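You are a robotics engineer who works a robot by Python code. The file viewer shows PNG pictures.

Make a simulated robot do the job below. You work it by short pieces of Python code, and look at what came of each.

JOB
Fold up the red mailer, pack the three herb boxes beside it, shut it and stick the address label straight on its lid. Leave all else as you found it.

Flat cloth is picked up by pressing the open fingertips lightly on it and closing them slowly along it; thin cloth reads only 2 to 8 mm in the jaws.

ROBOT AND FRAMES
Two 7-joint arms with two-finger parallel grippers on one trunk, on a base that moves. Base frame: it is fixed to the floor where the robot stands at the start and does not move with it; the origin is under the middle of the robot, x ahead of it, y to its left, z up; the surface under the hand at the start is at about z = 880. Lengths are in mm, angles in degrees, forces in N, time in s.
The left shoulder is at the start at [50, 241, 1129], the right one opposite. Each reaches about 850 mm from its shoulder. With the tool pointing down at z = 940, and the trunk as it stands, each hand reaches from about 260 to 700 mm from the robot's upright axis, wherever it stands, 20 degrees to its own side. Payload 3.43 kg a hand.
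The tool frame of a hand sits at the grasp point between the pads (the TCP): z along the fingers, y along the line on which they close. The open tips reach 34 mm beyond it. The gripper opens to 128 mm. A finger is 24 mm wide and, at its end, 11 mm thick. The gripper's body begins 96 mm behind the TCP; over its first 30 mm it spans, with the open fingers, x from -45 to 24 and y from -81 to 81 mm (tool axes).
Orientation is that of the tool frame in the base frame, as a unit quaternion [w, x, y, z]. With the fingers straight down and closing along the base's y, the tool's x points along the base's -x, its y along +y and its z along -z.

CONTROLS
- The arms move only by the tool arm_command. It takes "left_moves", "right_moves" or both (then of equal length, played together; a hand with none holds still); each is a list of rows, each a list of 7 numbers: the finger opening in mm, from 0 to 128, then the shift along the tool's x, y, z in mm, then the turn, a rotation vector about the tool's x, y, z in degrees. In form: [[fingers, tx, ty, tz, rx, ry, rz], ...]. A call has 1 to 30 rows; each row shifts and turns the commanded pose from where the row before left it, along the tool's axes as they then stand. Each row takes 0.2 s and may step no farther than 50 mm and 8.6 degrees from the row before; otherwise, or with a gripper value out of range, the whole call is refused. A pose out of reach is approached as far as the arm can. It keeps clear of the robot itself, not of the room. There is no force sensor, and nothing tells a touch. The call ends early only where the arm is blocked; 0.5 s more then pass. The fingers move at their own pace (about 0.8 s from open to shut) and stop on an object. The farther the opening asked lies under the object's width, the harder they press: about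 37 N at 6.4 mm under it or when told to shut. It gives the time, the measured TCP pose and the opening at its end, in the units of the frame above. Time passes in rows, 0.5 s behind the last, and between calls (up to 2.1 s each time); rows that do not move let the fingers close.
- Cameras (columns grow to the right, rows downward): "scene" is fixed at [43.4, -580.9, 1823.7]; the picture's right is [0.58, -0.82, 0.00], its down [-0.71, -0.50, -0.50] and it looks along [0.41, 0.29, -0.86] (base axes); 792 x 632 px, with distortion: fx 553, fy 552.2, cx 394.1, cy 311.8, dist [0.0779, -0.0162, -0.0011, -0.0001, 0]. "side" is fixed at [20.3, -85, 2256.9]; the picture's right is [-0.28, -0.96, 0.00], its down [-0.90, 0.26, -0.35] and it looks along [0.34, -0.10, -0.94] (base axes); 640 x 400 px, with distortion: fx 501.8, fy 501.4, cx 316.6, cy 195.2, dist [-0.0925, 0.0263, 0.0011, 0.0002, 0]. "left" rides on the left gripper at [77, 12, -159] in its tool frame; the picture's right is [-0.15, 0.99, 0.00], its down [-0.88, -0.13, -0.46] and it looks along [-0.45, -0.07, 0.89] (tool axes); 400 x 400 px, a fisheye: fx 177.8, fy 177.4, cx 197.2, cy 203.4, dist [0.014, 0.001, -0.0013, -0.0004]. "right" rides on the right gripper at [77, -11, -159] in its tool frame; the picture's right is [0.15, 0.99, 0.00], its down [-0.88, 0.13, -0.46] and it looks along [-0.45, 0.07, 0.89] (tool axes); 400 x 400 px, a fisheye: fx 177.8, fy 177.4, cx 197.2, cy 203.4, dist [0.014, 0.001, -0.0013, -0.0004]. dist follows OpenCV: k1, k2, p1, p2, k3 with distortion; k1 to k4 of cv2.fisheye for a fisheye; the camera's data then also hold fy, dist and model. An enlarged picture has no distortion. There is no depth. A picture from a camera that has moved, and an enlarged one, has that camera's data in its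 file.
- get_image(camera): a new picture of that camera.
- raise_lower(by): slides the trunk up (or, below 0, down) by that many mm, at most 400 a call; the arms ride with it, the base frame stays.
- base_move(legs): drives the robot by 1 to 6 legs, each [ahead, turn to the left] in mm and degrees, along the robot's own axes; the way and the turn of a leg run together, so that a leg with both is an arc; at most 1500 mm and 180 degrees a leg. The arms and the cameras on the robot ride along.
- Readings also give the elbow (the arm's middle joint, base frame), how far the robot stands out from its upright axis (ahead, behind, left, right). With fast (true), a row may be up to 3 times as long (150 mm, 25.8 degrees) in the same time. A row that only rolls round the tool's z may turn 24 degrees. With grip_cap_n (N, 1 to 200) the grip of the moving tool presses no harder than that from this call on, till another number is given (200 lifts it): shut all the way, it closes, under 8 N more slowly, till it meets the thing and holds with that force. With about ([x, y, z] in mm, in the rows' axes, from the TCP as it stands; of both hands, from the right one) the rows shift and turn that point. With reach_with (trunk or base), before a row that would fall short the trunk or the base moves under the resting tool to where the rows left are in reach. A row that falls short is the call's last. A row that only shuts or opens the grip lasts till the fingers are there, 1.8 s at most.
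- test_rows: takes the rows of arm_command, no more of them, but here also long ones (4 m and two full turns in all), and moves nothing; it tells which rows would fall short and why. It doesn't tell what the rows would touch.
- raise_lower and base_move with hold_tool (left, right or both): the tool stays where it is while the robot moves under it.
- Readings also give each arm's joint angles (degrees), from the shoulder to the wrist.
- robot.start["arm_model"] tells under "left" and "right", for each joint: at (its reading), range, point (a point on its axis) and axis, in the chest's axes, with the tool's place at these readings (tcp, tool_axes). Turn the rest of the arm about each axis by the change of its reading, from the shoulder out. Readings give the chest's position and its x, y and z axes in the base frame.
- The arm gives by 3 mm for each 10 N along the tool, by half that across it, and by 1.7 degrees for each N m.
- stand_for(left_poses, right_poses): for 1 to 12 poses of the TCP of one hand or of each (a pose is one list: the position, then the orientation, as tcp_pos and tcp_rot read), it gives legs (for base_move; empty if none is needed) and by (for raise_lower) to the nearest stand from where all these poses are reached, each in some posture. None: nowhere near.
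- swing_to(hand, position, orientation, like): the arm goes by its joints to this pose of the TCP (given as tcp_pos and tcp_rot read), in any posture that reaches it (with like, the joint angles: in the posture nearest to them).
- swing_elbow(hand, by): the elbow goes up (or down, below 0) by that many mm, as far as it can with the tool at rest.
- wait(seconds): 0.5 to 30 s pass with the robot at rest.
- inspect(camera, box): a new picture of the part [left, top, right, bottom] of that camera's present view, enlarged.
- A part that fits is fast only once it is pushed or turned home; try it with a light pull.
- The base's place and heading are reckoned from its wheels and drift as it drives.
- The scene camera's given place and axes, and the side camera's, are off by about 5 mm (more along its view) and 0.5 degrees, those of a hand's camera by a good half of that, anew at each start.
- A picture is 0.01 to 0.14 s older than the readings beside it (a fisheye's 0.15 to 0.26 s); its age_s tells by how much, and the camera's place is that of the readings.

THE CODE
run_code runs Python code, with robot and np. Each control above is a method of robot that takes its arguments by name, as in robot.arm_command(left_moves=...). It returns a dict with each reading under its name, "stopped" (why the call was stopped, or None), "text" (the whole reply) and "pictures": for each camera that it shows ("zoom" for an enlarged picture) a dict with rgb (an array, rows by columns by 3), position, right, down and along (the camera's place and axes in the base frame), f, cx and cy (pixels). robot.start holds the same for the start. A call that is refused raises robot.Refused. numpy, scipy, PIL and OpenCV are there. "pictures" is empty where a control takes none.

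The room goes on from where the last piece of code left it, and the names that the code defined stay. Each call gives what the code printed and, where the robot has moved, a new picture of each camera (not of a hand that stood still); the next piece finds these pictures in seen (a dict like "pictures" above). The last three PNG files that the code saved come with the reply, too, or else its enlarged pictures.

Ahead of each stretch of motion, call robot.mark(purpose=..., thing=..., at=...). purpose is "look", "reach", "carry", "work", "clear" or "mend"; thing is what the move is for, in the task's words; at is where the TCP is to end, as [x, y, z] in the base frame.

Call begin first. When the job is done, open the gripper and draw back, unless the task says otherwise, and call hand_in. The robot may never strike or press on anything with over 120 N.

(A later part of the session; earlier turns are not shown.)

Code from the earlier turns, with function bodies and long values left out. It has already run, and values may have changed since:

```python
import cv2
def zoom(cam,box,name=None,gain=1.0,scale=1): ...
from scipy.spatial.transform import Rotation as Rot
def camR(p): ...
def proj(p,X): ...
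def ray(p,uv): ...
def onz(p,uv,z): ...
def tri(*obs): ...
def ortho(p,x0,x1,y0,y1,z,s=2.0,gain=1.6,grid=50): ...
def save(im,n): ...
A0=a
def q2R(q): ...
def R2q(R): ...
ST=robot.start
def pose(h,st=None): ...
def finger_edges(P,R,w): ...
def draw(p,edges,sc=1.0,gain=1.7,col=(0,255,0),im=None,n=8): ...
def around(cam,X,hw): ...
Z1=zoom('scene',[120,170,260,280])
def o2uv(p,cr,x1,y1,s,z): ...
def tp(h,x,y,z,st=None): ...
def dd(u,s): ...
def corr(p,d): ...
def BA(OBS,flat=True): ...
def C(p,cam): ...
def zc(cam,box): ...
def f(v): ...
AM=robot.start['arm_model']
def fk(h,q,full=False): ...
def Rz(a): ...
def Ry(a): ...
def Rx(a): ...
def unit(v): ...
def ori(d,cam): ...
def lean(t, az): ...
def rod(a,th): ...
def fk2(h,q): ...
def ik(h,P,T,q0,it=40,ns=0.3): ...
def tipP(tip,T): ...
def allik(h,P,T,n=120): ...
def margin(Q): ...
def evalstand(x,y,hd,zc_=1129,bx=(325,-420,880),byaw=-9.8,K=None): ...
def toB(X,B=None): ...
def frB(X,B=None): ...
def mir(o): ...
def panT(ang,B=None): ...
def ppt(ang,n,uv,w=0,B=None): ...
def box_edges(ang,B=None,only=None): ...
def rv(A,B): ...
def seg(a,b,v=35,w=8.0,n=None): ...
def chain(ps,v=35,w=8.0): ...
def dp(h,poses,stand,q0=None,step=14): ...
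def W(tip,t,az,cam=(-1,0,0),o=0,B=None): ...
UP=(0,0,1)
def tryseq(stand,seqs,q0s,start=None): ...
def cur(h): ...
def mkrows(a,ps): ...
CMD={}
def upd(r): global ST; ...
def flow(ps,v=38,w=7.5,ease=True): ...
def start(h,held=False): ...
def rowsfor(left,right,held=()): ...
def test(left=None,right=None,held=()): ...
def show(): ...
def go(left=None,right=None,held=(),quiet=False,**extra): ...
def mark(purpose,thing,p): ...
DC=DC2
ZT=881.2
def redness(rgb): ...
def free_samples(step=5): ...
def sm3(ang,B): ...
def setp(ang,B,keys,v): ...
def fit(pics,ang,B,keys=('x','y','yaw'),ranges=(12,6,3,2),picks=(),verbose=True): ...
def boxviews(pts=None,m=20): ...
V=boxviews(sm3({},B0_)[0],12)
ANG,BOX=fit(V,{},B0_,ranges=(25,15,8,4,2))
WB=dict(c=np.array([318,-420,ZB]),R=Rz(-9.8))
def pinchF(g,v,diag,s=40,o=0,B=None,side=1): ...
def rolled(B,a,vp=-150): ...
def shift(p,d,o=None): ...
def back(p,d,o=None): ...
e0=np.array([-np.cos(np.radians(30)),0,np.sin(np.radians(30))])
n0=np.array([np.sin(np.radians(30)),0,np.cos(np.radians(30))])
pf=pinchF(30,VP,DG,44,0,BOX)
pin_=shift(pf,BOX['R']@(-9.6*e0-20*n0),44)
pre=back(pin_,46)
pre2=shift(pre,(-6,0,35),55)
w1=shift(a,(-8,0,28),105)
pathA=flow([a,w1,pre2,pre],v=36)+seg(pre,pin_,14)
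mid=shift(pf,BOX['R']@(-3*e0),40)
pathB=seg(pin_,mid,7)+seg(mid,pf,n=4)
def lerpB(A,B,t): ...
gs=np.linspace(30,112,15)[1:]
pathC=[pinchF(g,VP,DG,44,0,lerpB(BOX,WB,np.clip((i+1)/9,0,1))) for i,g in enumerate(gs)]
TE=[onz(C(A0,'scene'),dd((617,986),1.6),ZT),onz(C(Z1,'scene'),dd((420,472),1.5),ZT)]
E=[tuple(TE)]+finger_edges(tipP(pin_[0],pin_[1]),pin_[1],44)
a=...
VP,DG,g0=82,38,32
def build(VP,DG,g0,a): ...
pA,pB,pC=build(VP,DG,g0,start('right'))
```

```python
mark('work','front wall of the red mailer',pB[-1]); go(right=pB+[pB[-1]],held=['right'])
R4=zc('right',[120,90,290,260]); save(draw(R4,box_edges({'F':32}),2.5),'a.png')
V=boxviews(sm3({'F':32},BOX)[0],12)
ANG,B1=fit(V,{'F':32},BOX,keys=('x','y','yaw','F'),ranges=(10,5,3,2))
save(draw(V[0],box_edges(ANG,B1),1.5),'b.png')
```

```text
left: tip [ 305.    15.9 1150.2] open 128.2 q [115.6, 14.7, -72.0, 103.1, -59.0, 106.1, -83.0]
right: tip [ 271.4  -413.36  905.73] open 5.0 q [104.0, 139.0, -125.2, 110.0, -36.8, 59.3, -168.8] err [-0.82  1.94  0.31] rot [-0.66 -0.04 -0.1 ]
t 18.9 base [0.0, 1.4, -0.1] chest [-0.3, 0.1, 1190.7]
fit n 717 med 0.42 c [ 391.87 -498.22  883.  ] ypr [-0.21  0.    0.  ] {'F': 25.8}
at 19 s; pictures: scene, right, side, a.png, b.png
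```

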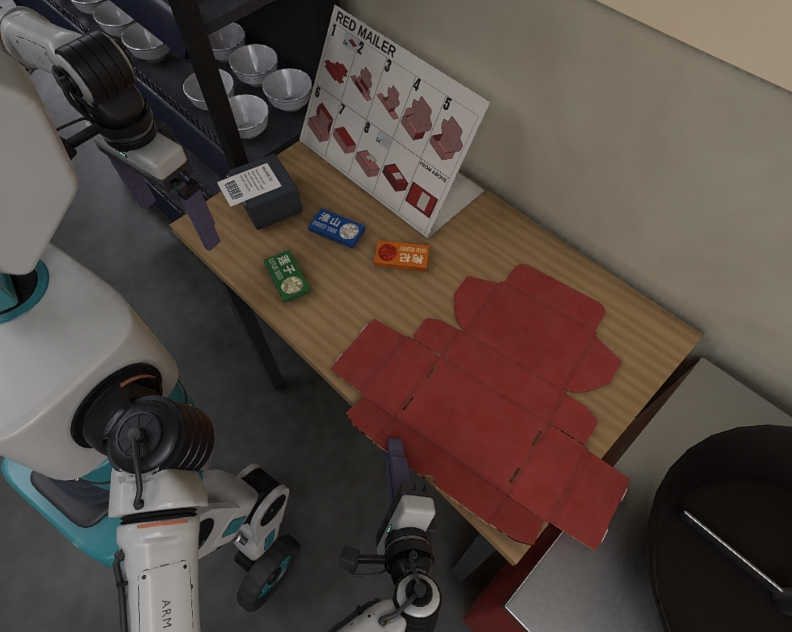

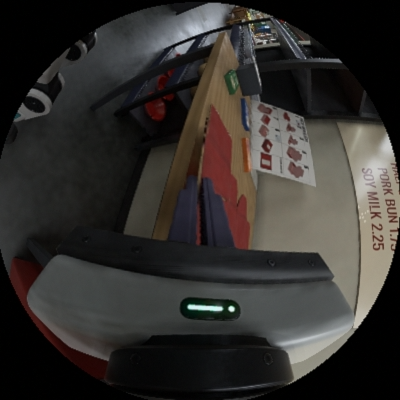

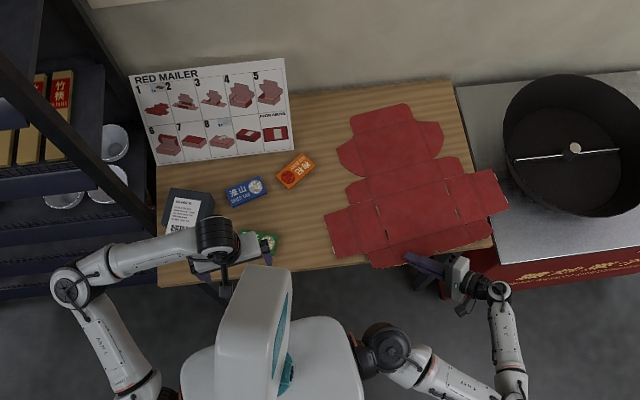

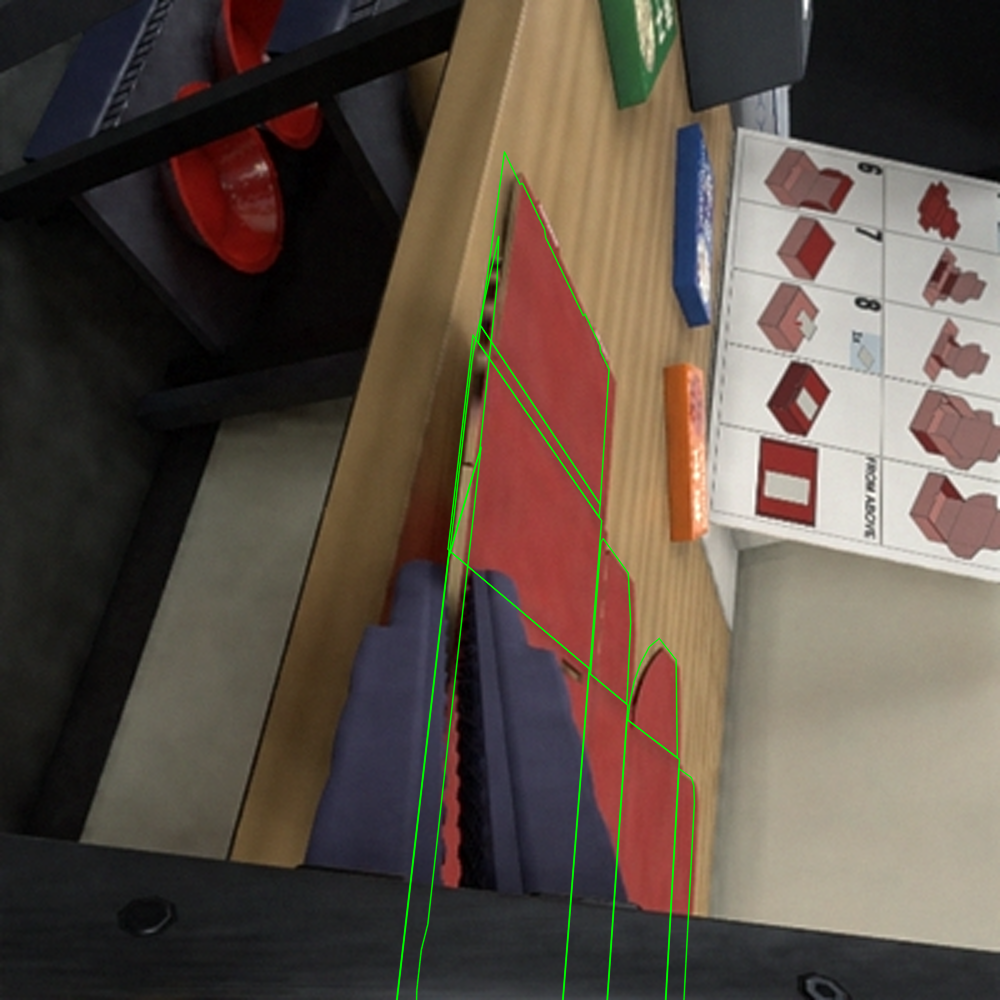

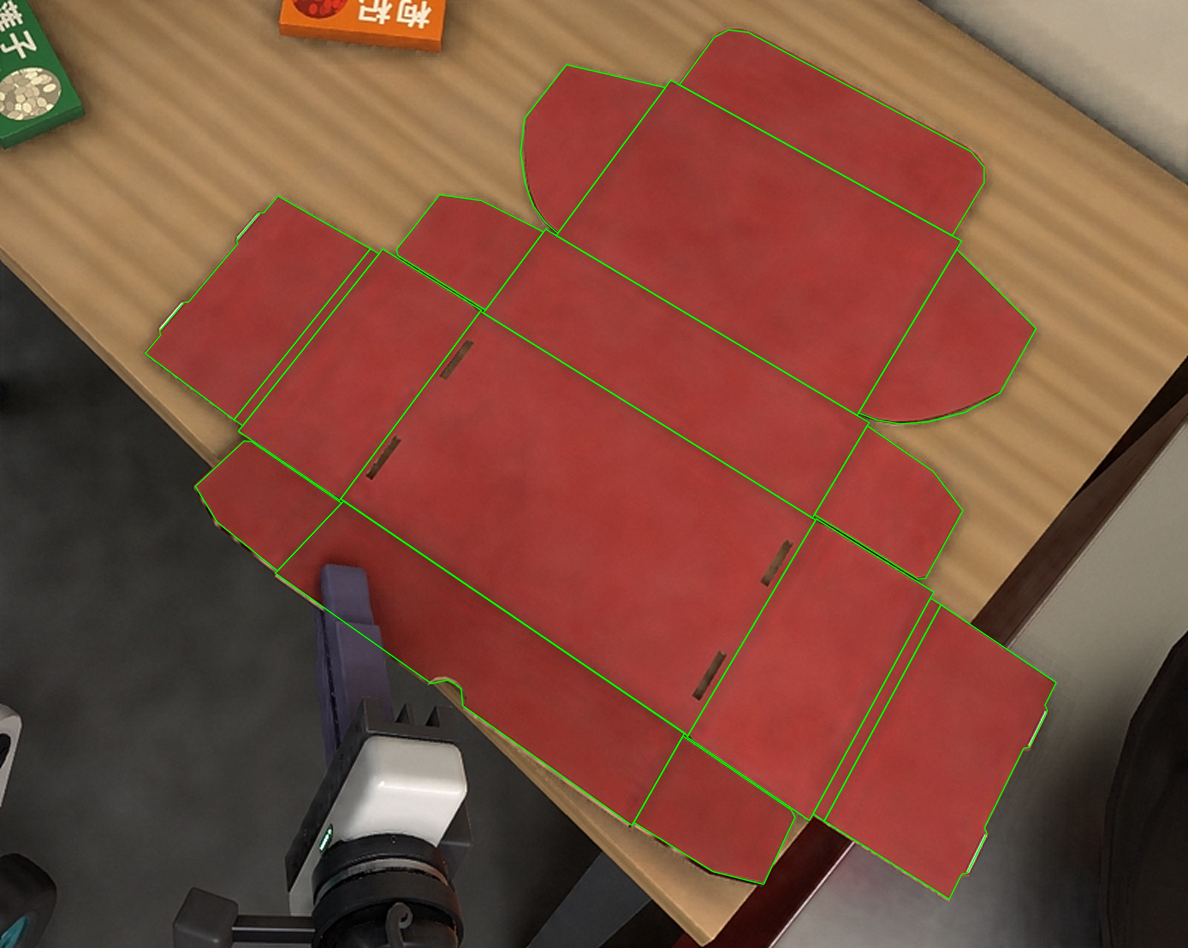

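```python
BOX=B1; SP=52
gs=np.linspace(30,112,16)[1:]
pC=[pinchF(g,VP+2,DG,SP,0,lerpB(BOX,WB,0.5-0.5*np.cos(np.pi*np.clip((i+1)/11,0,1)))) for i,g in enumerate(gs)]
if test(right=pC,held=['right']):
    mark('work','front wall of the red mailer',pC[-1]); go(right=pC,held=['right'])
    V=boxviews(sm3({'F':112},WB)[0],12)
    ANG,B1=fit(V,{'F':112},WB,keys=('x','y','yaw','F'),ranges=(10,5,3,2))
    save(draw(V[0],box_edges(ANG,B1),1.5),'b.png')
```

```text
test 15 rows: every row is in reach
left: tip [ 305.4   15.7 1150.1] open 128.2 q [115.7, 14.7, -71.9, 103.0, -59.0, 106.2, -83.1]
right: tip [ 278.39 -326.03  930.39] open 2.5 q [56.1, 96.3, -70.4, 109.1, -47.7, 80.9, -68.0] err [0.31 1.83 0.08] rot [-0.09 -0.14  0.28]
t 22.3 base [0.0, 1.4, -0.1] chest [0.2, -0.1, 1190.1]
fit n 769 med 0.71 c [ 318.72 -418.55  883.  ] ypr [-10.22   0.     0.  ] {'F': 109.7}
at 22 s; pictures: scene, right, side, b.png
```

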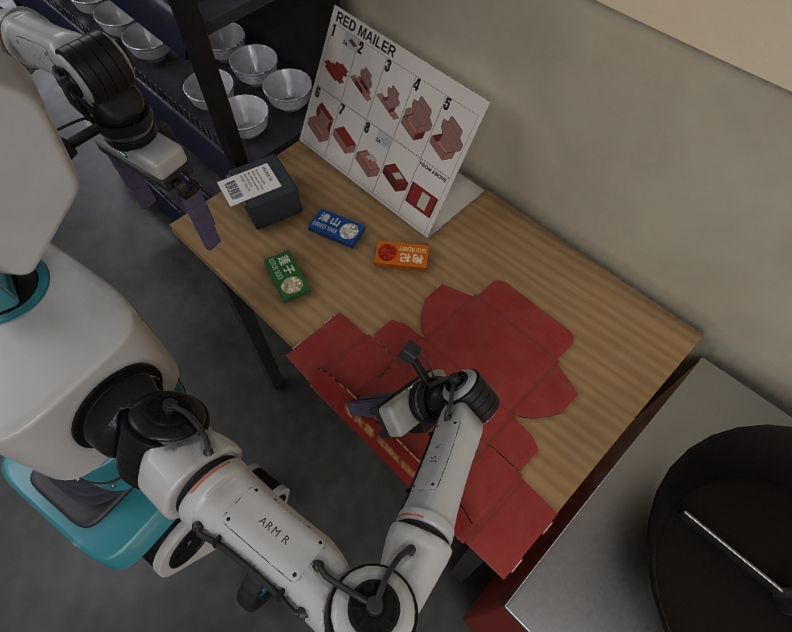

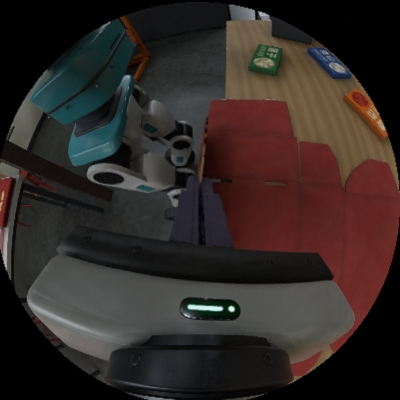

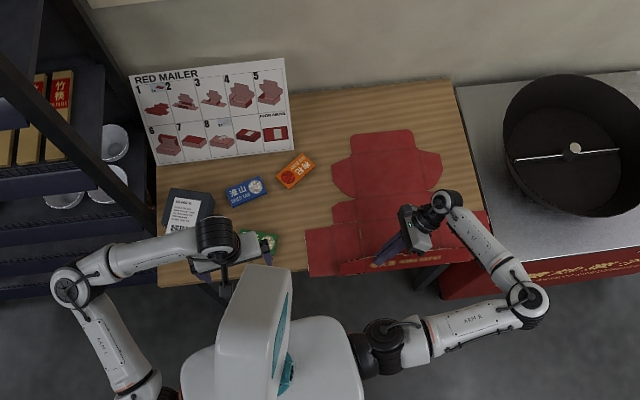

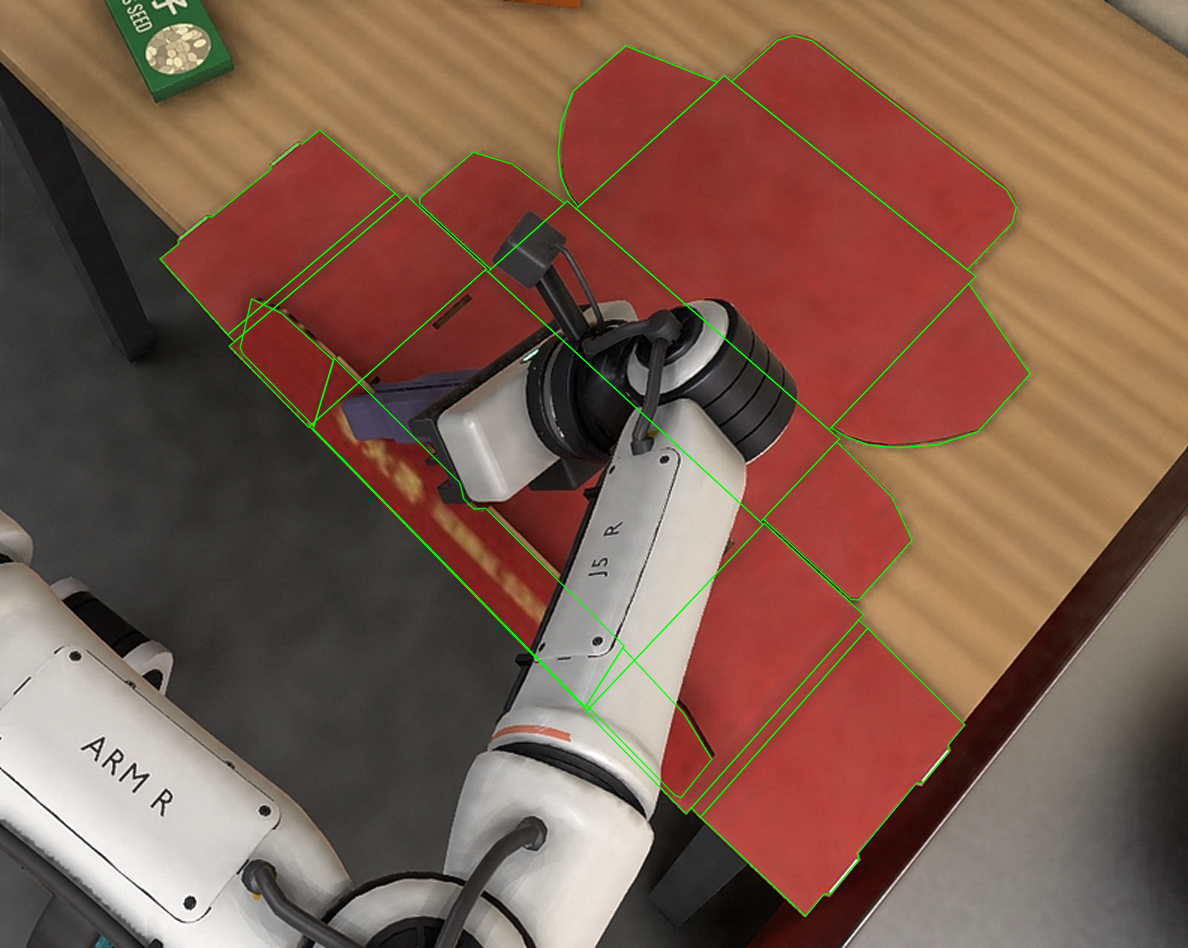

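```python
BOX=B1
ps=[pinchF(g,VP+2,DG,SP,o) for g,o in ((108,20),(102,40),(96,56),(92,56))]
mark('clear','front wall of the red mailer',ps[-1]); go(right=ps,held=['right'])
V=boxviews(sm3({'F':90},BOX)[0],12)
R4=zc('right',[120,60,300,260])
save(draw(R4,box_edges({'F':90}),2.5),'a.png')
save(draw(V[0],box_edges({'F':90}),1.5),'b.png')
```

```text
left: tip [ 305.2   15.8 1150.1] open 128.2 q [115.7, 14.7, -72.0, 103.0, -59.0, 106.2, -83.1]
right: tip [ 260.74 -324.21  933.05] open 56.3 q [58.1, 114.3, -76.9, 125.8, -47.9, 61.3, -84.3] err [ 0.06  0.64 -1.02] rot [-0.32  0.08  0.22]
t 23.5 base [0.0, 1.4, -0.1] chest [0.0, 0.1, 1190.0]
at 23 s; pictures: scene, right, side, a.png, b.png
```

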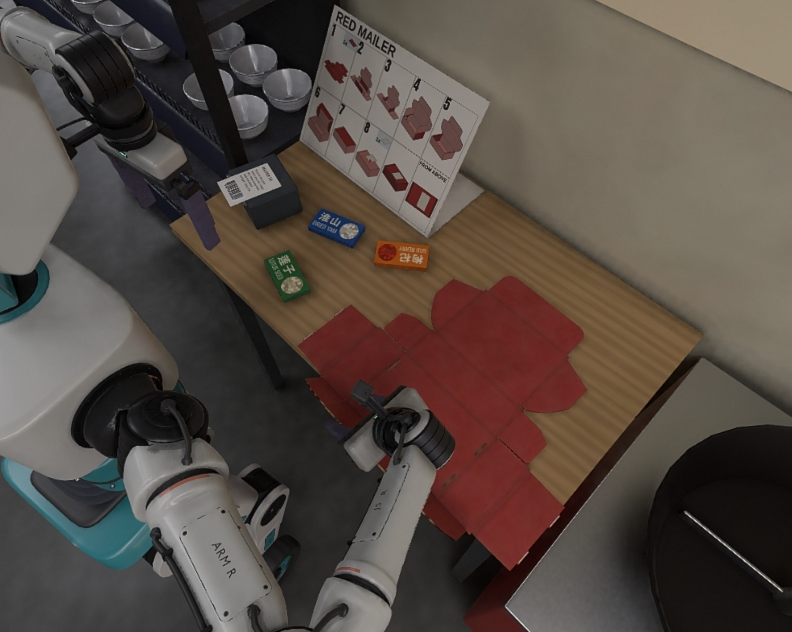

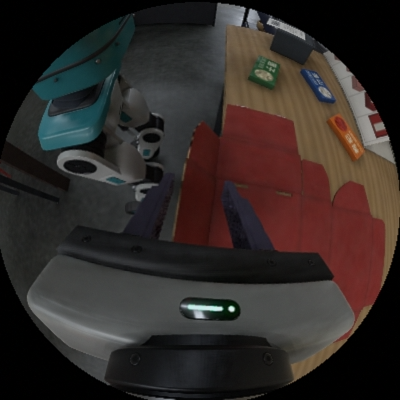

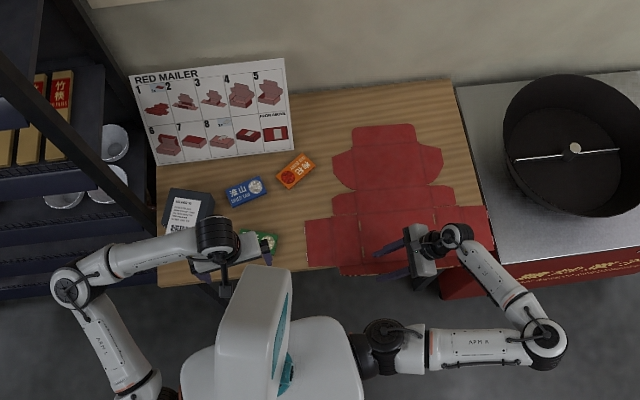

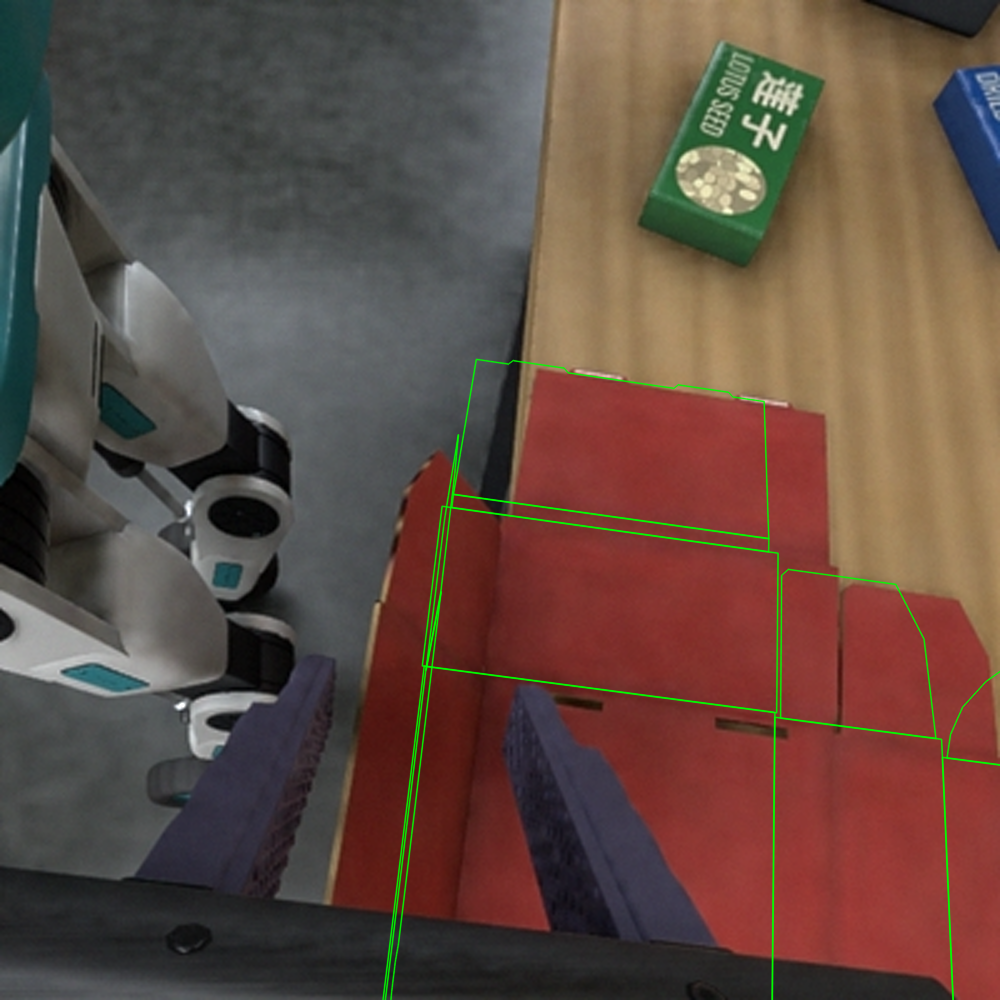

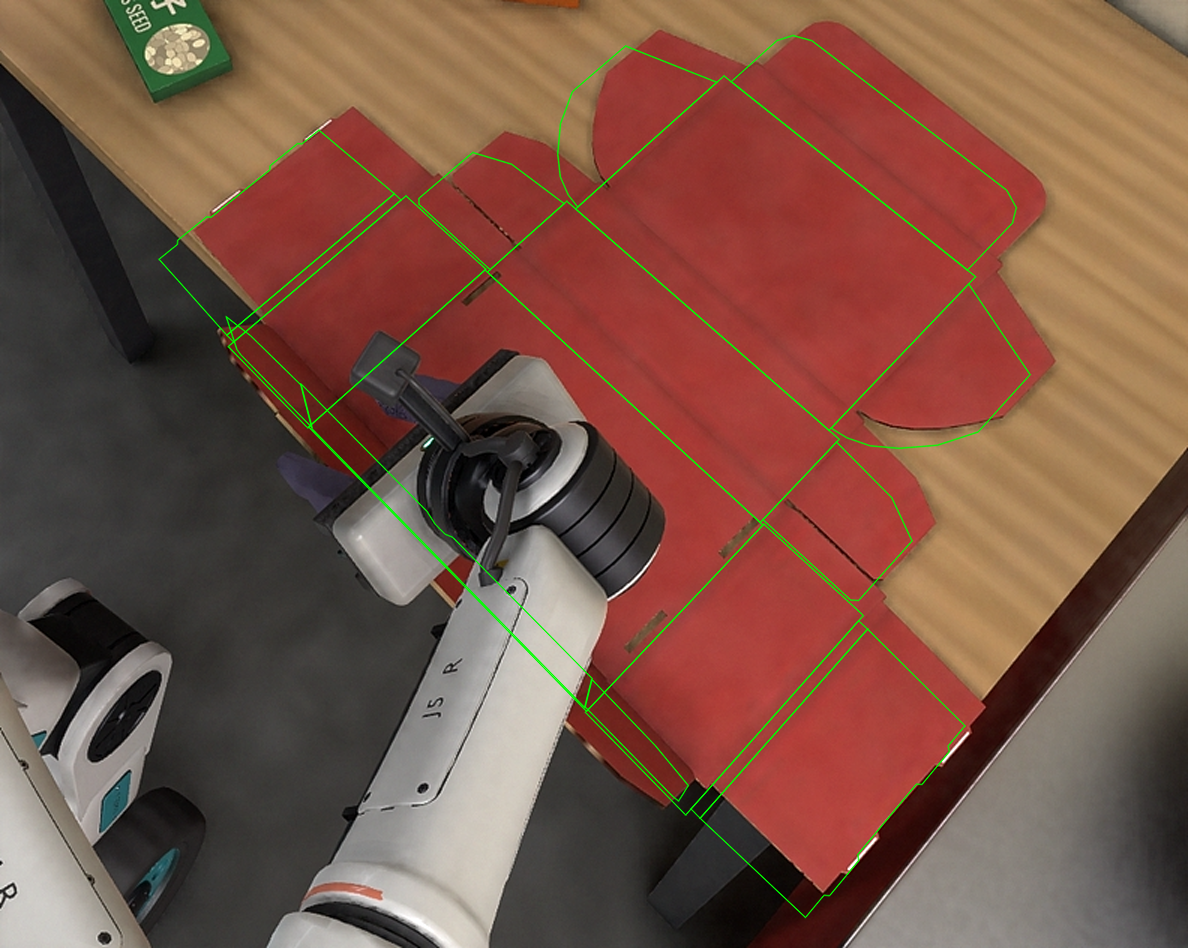

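```python
B2=dict(c=frB((26,0,0)),R=BOX['R'])
R5=zc('right',[130,70,330,250])
ANG,BOX=fit(V+[R5],{'F':52},B2,keys=('x','y','yaw','F'),ranges=(10,5,3,2),picks=[(R4,'F',(-146.8,113.4),dd((380,602),2.5)),(R4,'eFL',(-129,182.3),dd((420,470),2.5))])
save(draw(R4,box_edges(ANG),2.5),'a.png')
save(draw(V[0],box_edges(ANG),1.5),'b.png')
```

```text
fit n 740 med 0.42 c [ 340.96 -423.34  883.  ] ypr [-11.52   0.     0.  ] {'F': 53.0}
at 23 s; pictures: a.png, b.png
```

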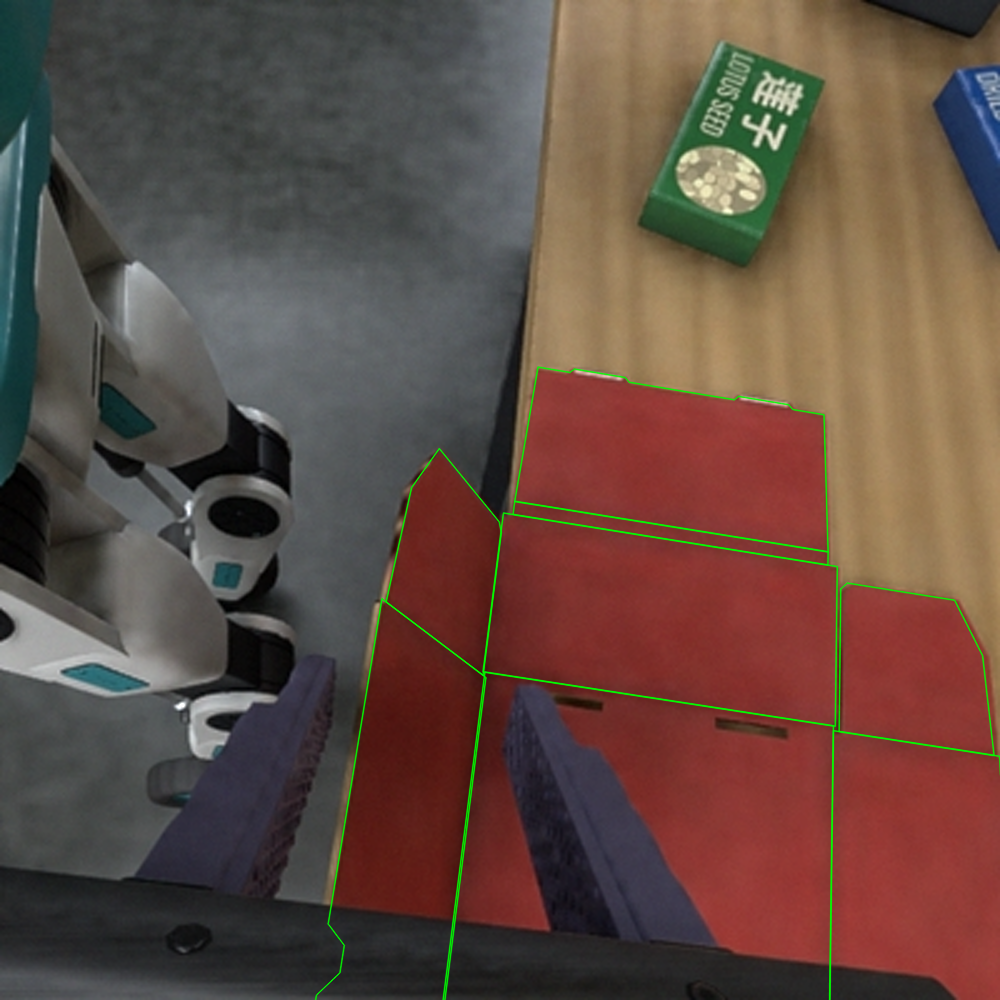

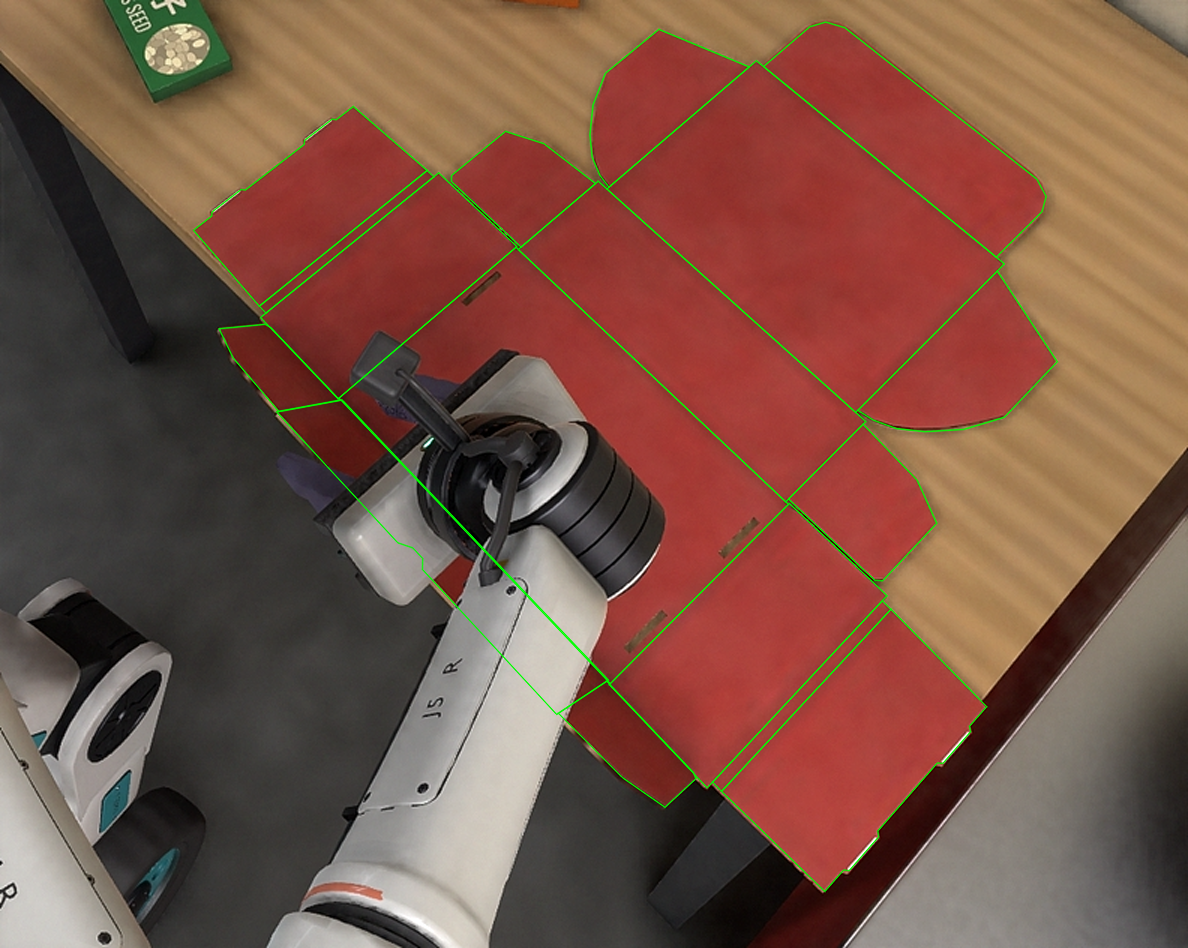

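```python
def Wb(tip,t,az,cam=(-1,0,0),o=0): return W(tip,t,az,cam,o,BOX)
q0s={h:ST[h+'_joint angles'] for h in AM}
seqL=[('wait',Wb((100,260,100),30,100,UP)),('junc',Wb((160,120,10),50,90,UP)),('w90',Wb((90,85,55),48,75,UP)),('w160',Wb((25,80,25),30,80,UP)),('F0',Wb((-120,80,30),35,140,UP)),('F160',Wb((-25,80,25),20,110,UP)),('eB0',Wb((100,160,20),40,90,UP)),('eB1',Wb((45,65,25),25,150,UP)),('eF0',Wb((-105,150,25),30,100,UP)),('eF1',Wb((-45,65,25),20,60,UP)),
('s0',W((-55,225,-15),28,180)),('s1',W((-30,165,115),15,180)),('s2',W((0,110,10),0,0)),('pinL',W((10,60,2),25,110))]
seqR=[('pinch',pinchF(55,-30,30,20,B=BOX)),('roll',pinchF(55,-30,30,20,B=rolled(BOX,12))),('lift',Wb((-90,-30,90),35,220,(-1,1,1))),('pin',Wb((-20,-20,2),42,190,(-1,0,0))),('pin2',Wb((10,-60,2),25,-110)),
('eB0',Wb((100,-160,20),40,-90,UP)),('eB1',Wb((45,-65,25),25,-150,UP)),('eF0',Wb((-105,-150,25),30,-100,UP)),('eF1',Wb((-45,-65,25),20,-60,UP)),('s0',W((-55,-225,-15),28,180)),('s1',W((-30,-165,115),15,180)),('s2',W((0,-110,10),0,0))]
for st in [(-150,-325,-15,1190),(-160,-320,-16,1190),(-165,-300,-19,1190),(-160,-345,-14,1190)]:
    tryseq(st,{'left':seqL,'right':seqR},q0s)
```

```text
stand (-150, -325, -15, 1190)
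   left now:26 wait:28 junc:-99 w90:18 w160:26 F0:-99 F160:4 eB0:14 eB1:24 eF0:19 eF1:21 s0:3 s1:4 s2:14 pinL:24
   right now:18 pinch:1 roll:9 lift:8 pin:13 pin2:26 eB0:36 eB1:45 eF0:25 eF1:27 s0:11 s1:13 s2:23
stand (-160, -320, -16, 1190)
   left now:26 wait:28 junc:-99 w90:-99 w160:27 F0:-99 F160:5 eB0:15 eB1:25 eF0:20 eF1:22 s0:4 s1:6 s2:16 pinL:26
   right now:18 pinch:2 roll:12 lift:11 pin:16 pin2:27 eB0:34 eB1:36 eF0:28 eF1:30 s0:14 s1:16 s2:26
stand (-165, -300, -19, 1190)
   left now:26 wait:28 junc:-99 w90:16 w160:24 F0:-99 F160:5 eB0:15 eB1:25 eF0:19 eF1:21 s0:4 s1:6 s2:16 pinL:26
   right now:18 pinch:4 roll:16 lift:15 pin:19 pin2:26 eB0:-99 eB1:18 eF0:34 eF1:36 s0:19 s1:20 s2:30
stand (-160, -345, -14, 1190)
   left now:26 wait:28 junc:-99 w90:-99 w160:28 F0:-99 F160:5 eB0:15 eB1:25 eF0:21 eF1:23 s0:5 s1:6 s2:16 pinL:26
   right now:18 pinch:1 roll:10 lift:9 pin:15 pin2:28 eB0:38 eB1:46 eF0:25 eF1:27 s0:12 s1:14 s2:24
at 23 s; pictures: none, as the robot has not moved
```

```python
seqL[1]=('junc',Wb((160,120,10),50,102,UP)); seqL[2]=('w90',Wb((90,85,55),48,85,UP)); seqL[4]=('F0',Wb((-130,80,40),35,95,UP))
for st in [(-150,-320,-16,1190),(-145,-310,-17,1190)]: tryseq(st,{'left':seqL,'right':seqR},q0s)
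a=start('right'); b=shift(a,(20,-25,95),40)
ps=flow([a,back(a,45),b],v=36)
if test(right=ps):
    mark('clear','front wall of the red mailer',b); go(right=ps)
    tgt=np.array([-148,-315.]); hd=-16.5
    th=np.degrees(np.arctan2(-tgt[1],-tgt[0])); L=np.linalg.norm(tgt)
    P=tipP(b[0],b[1]); robot.mark(purpose='reach',thing='red mailer',at=[float(x) for x in Rz(hd)@P+[tgt[0],tgt[1],0]])
    r=upd(robot.base_move(legs=[[0,float(th)],[-float(L),0],[0,float(hd-th)]])); print(r['text']); CMD.clear()
```

```text
stand (-150, -320, -16, 1190)
   left now:26 wait:28 junc:41 w90:47 w160:48 F0:14 F160:16 eB0:24 eB1:34 eF0:18 eF1:20 s0:2 s1:4 s2:14 pinL:24
   right now:18 pinch:1 roll:10 lift:9 pin:14 pin2:26 eB0:36 eB1:42 eF0:26 eF1:28 s0:12 s1:14 s2:24
stand (-145, -310, -17, 1190)
   left now:26 wait:28 junc:42 w90:49 w160:49 F0:12 F160:14 eB0:22 eB1:32 eF0:16 eF1:18 s0:1 s1:3 s2:13 pinL:23
   right now:18 pinch:2 roll:10 lift:9 pin:13 pin2:26 eB0:36 eB1:40 eF0:27 eF1:29 s0:12 s1:14 s2:24
test 4 rows: every row is in reach
left: tip [ 305.2   15.8 1150.2] open 128.2 q [115.7, 14.7, -71.9, 103.0, -59.0, 106.2, -83.1]
right: tip [ 278.82 -351.31 1030.52] open 39.8 q [62.4, 113.5, -60.3, 117.9, -41.4, 80.2, -76.2] err [-1.92 -2.1   2.48] rot [ 0.36 -0.08 -0.06]
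t 24.7 base [0.0, 1.4, -0.1] chest [-0.6, -0.2, 1188.8]
time_s: 33.4
left_tcp_pos: [139.6, -404.1, 1184.4]
left_tcp_rot: [0.0, 0.163, 0.987, 0.0]
left_gripper_width: 128.2
left_joint angles: [115.7, 14.7, -71.9, 103.0, -58.9, 106.3, -83.0]
left_elbow: [249.4, -143.9, 1328.3]
right_tcp_pos: [-12.2, -761.4, 1057.2]
right_tcp_rot: [-0.18, 0.816, 0.476, 0.273]
right_gripper_width: 39.8
right_joint angles: [62.4, 113.7, -60.6, 118.0, -41.3, 79.9, -76.5]
right_elbow: [-361.9, -812.4, 1250.6]
trunk travel left (down, up): [-360.0, 41.0]
robot x, y, heading: [-157.2, -317.9, -18.7]
stands out: [385.0, 280.0, 360.0, 590.0]
chest position: [-153.7, -321.2, 1188.2]
chest axes: [[0.946, -0.324, -0.0001], [0.324, 0.946, 0.0], [0.0001, 0.0, 1.0]]
at 33 s; pictures: scene, right, left, side
```

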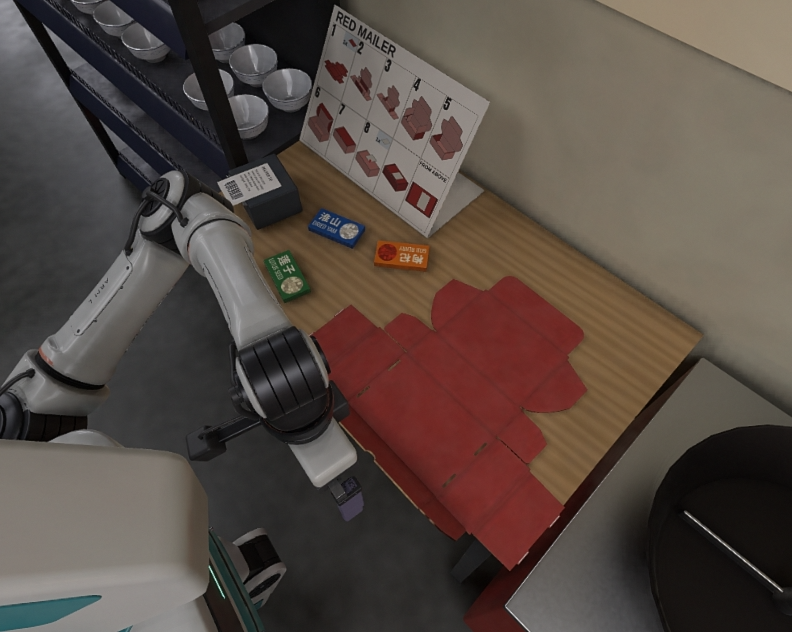

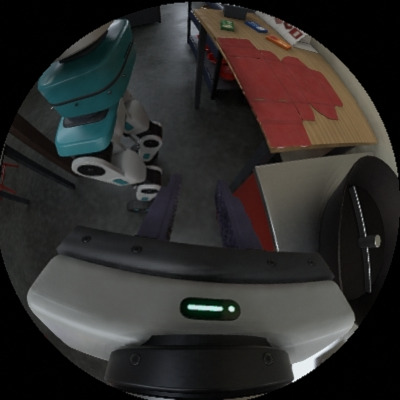

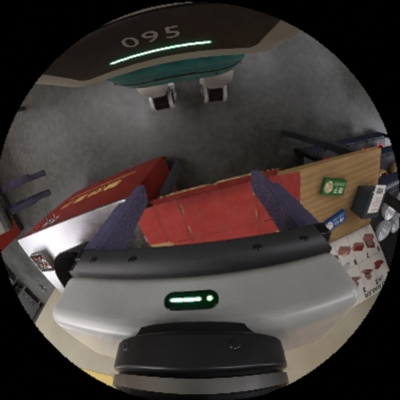

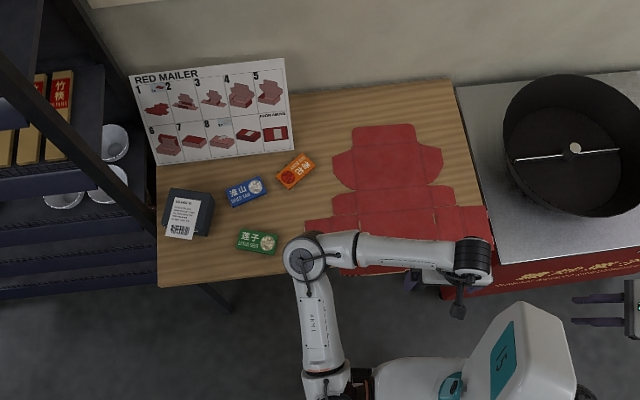

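```python
OD=dict(R=np.eye(3),t=np.zeros(3))
def pose(h,st=None,raw=False):
    st=st or ST; P,R=np.array(st[h+'_tcp_pos'],float), q2R(st[h+'_tcp_rot'])
    return (P,R) if raw else (OD['R']@P+OD['t'],OD['R']@R)
def C(p,cam,od=None):
    q=corr(p,DC[cam]); od=od or OD
    if cam in ('left','right'):
        q['position']=od['R']@q['position']+od['t']
        for k in ('right','down','along'): q[k]=od['R']@q[k]
    return q
def mark(purpose,thing,p): robot.mark(purpose=purpose,thing=thing,at=[round(float(x),1) for x in OD['R'].T@(tipP(p[0],p[1])-OD['t'])])
def hands(): return finger_edges(*pose('left'),ST['left_gripper_width'])+finger_edges(*pose('right'),ST['right_gripper_width'])
Za=zoom('scene',[310,470,390,535]); Zb=zoom('side',[560,280,640,340]); La=zoom('left',[130,150,380,260]); Ra=zoom('right',[190,5,370,170])
save(np.hstack([draw(C(Za,'scene'),hands(),1.2)[:700],cv2.resize(draw(C(Zb,'side'),hands(),1.6),(1128,700))]),'a.png')
save(draw(C(La,'left'),box_edges(ANG)+[tuple(TE)],3),'b.png'); save(draw(C(Ra,'right'),box_edges(ANG)+[tuple(TE)],3),'c.png')
```

```text
at 33 s; pictures: b.png, c.png
```

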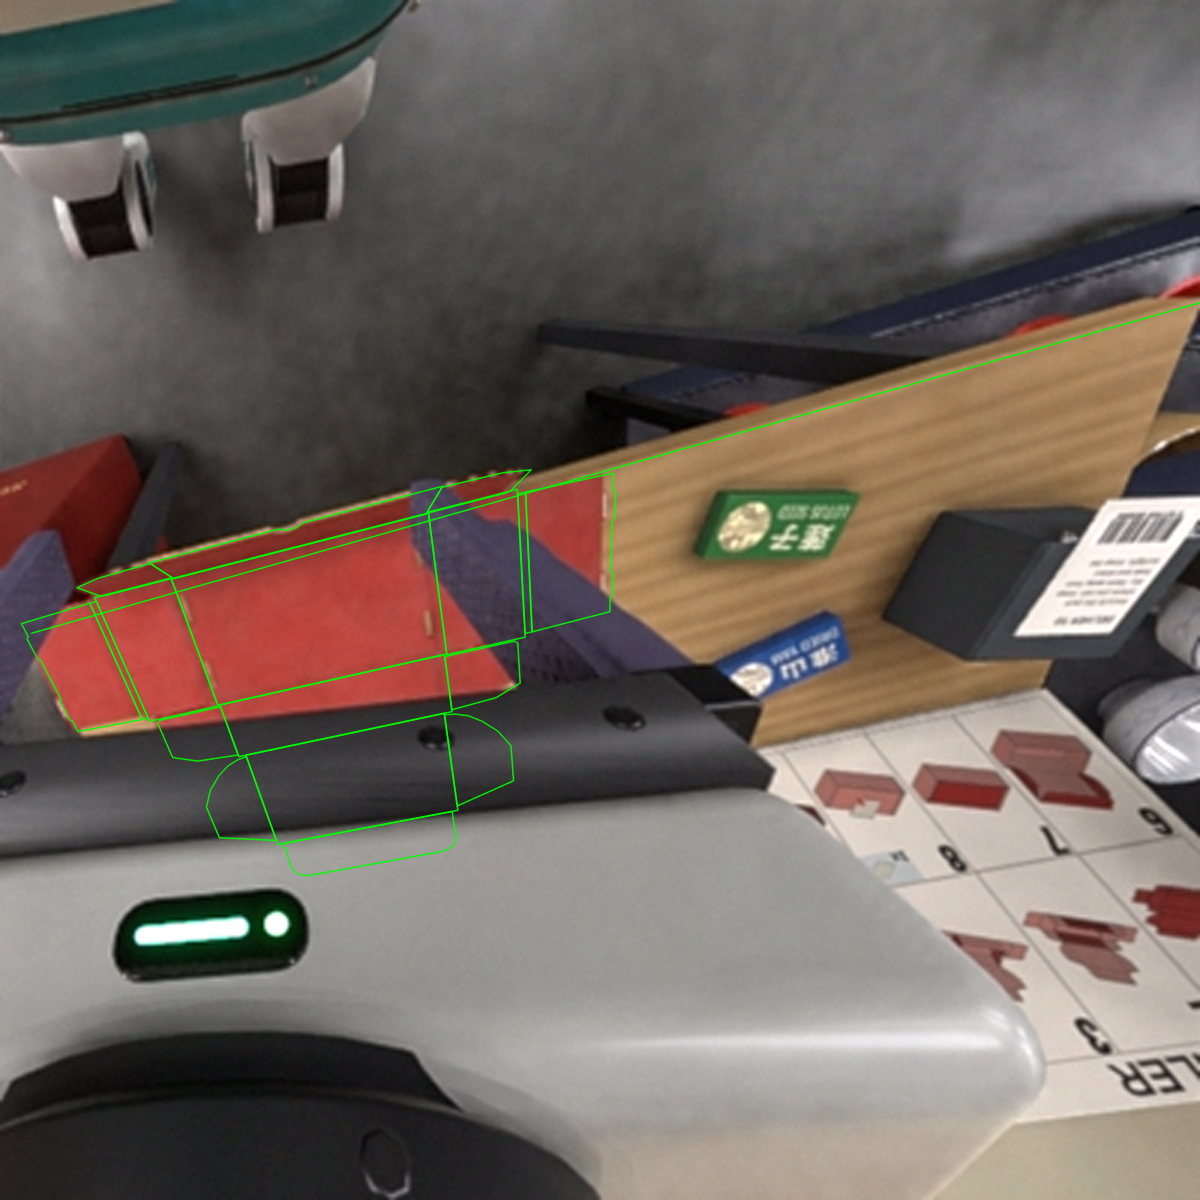

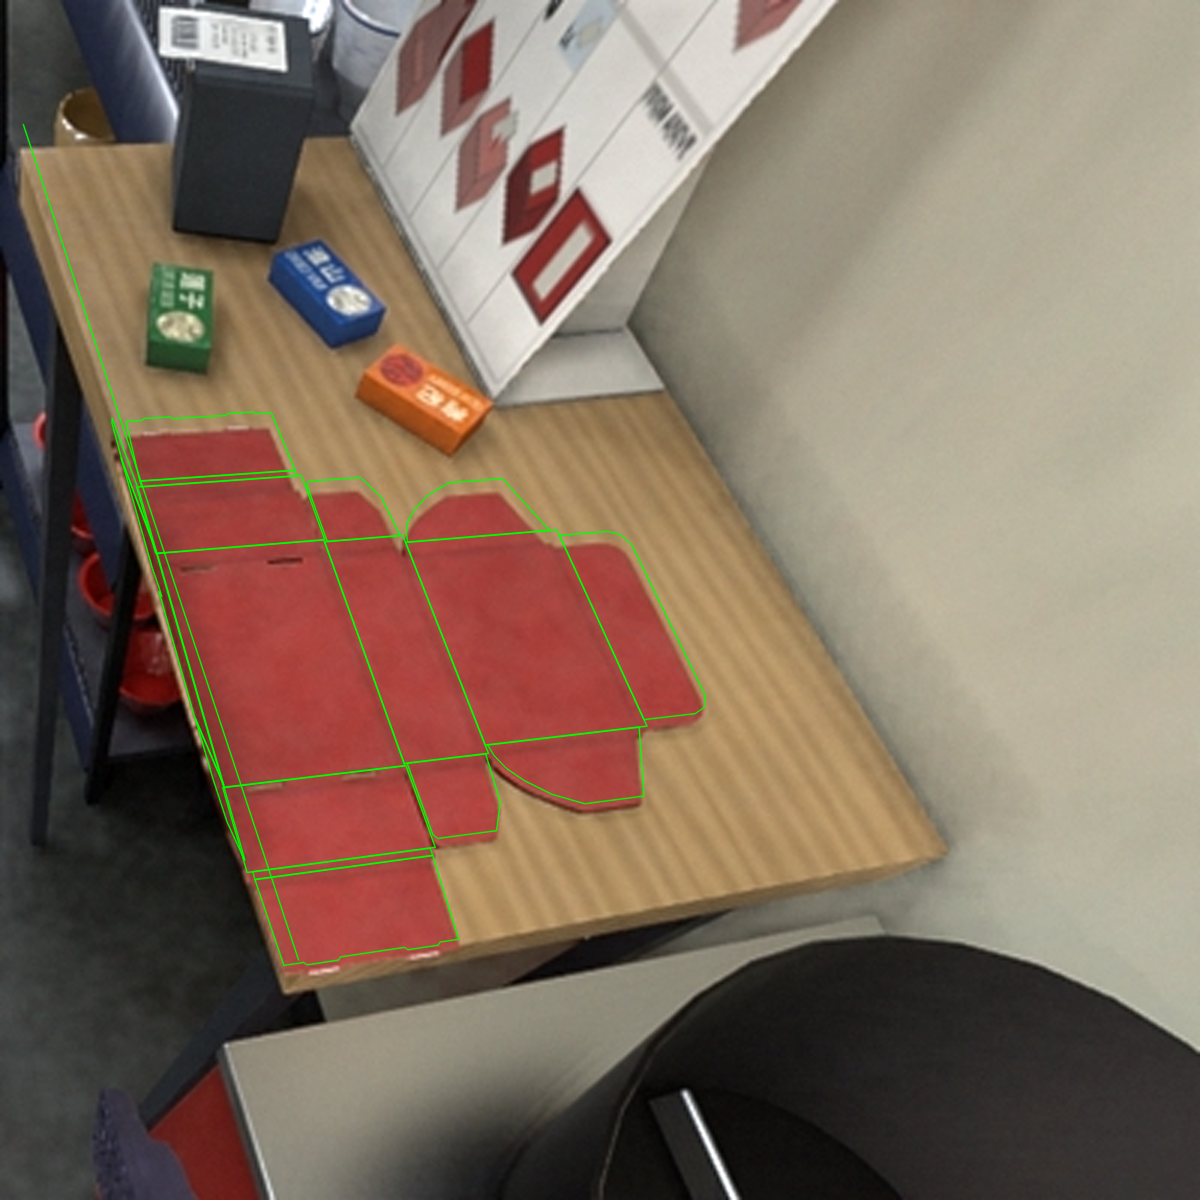

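```python
save(draw(C(Za,'scene'),hands(),1.2),'d.png'); save(draw(C(Zb,'side'),hands(),1.8),'e.png')
V=boxviews(sm3(ANG,BOX)[0],12)
A_,B_=fit(V,ANG,BOX,keys=('x','y','yaw','F'),ranges=(5,3,2))
save(draw(V[0],box_edges(ANG),1.5),'f.png')
```

```text
fit n 576 med 0.38 c [ 340.99 -423.27  883.  ] ypr [-11.55   0.     0.  ] {'F': 53.4}
at 33 s; pictures: d.png, e.png, f.png
```

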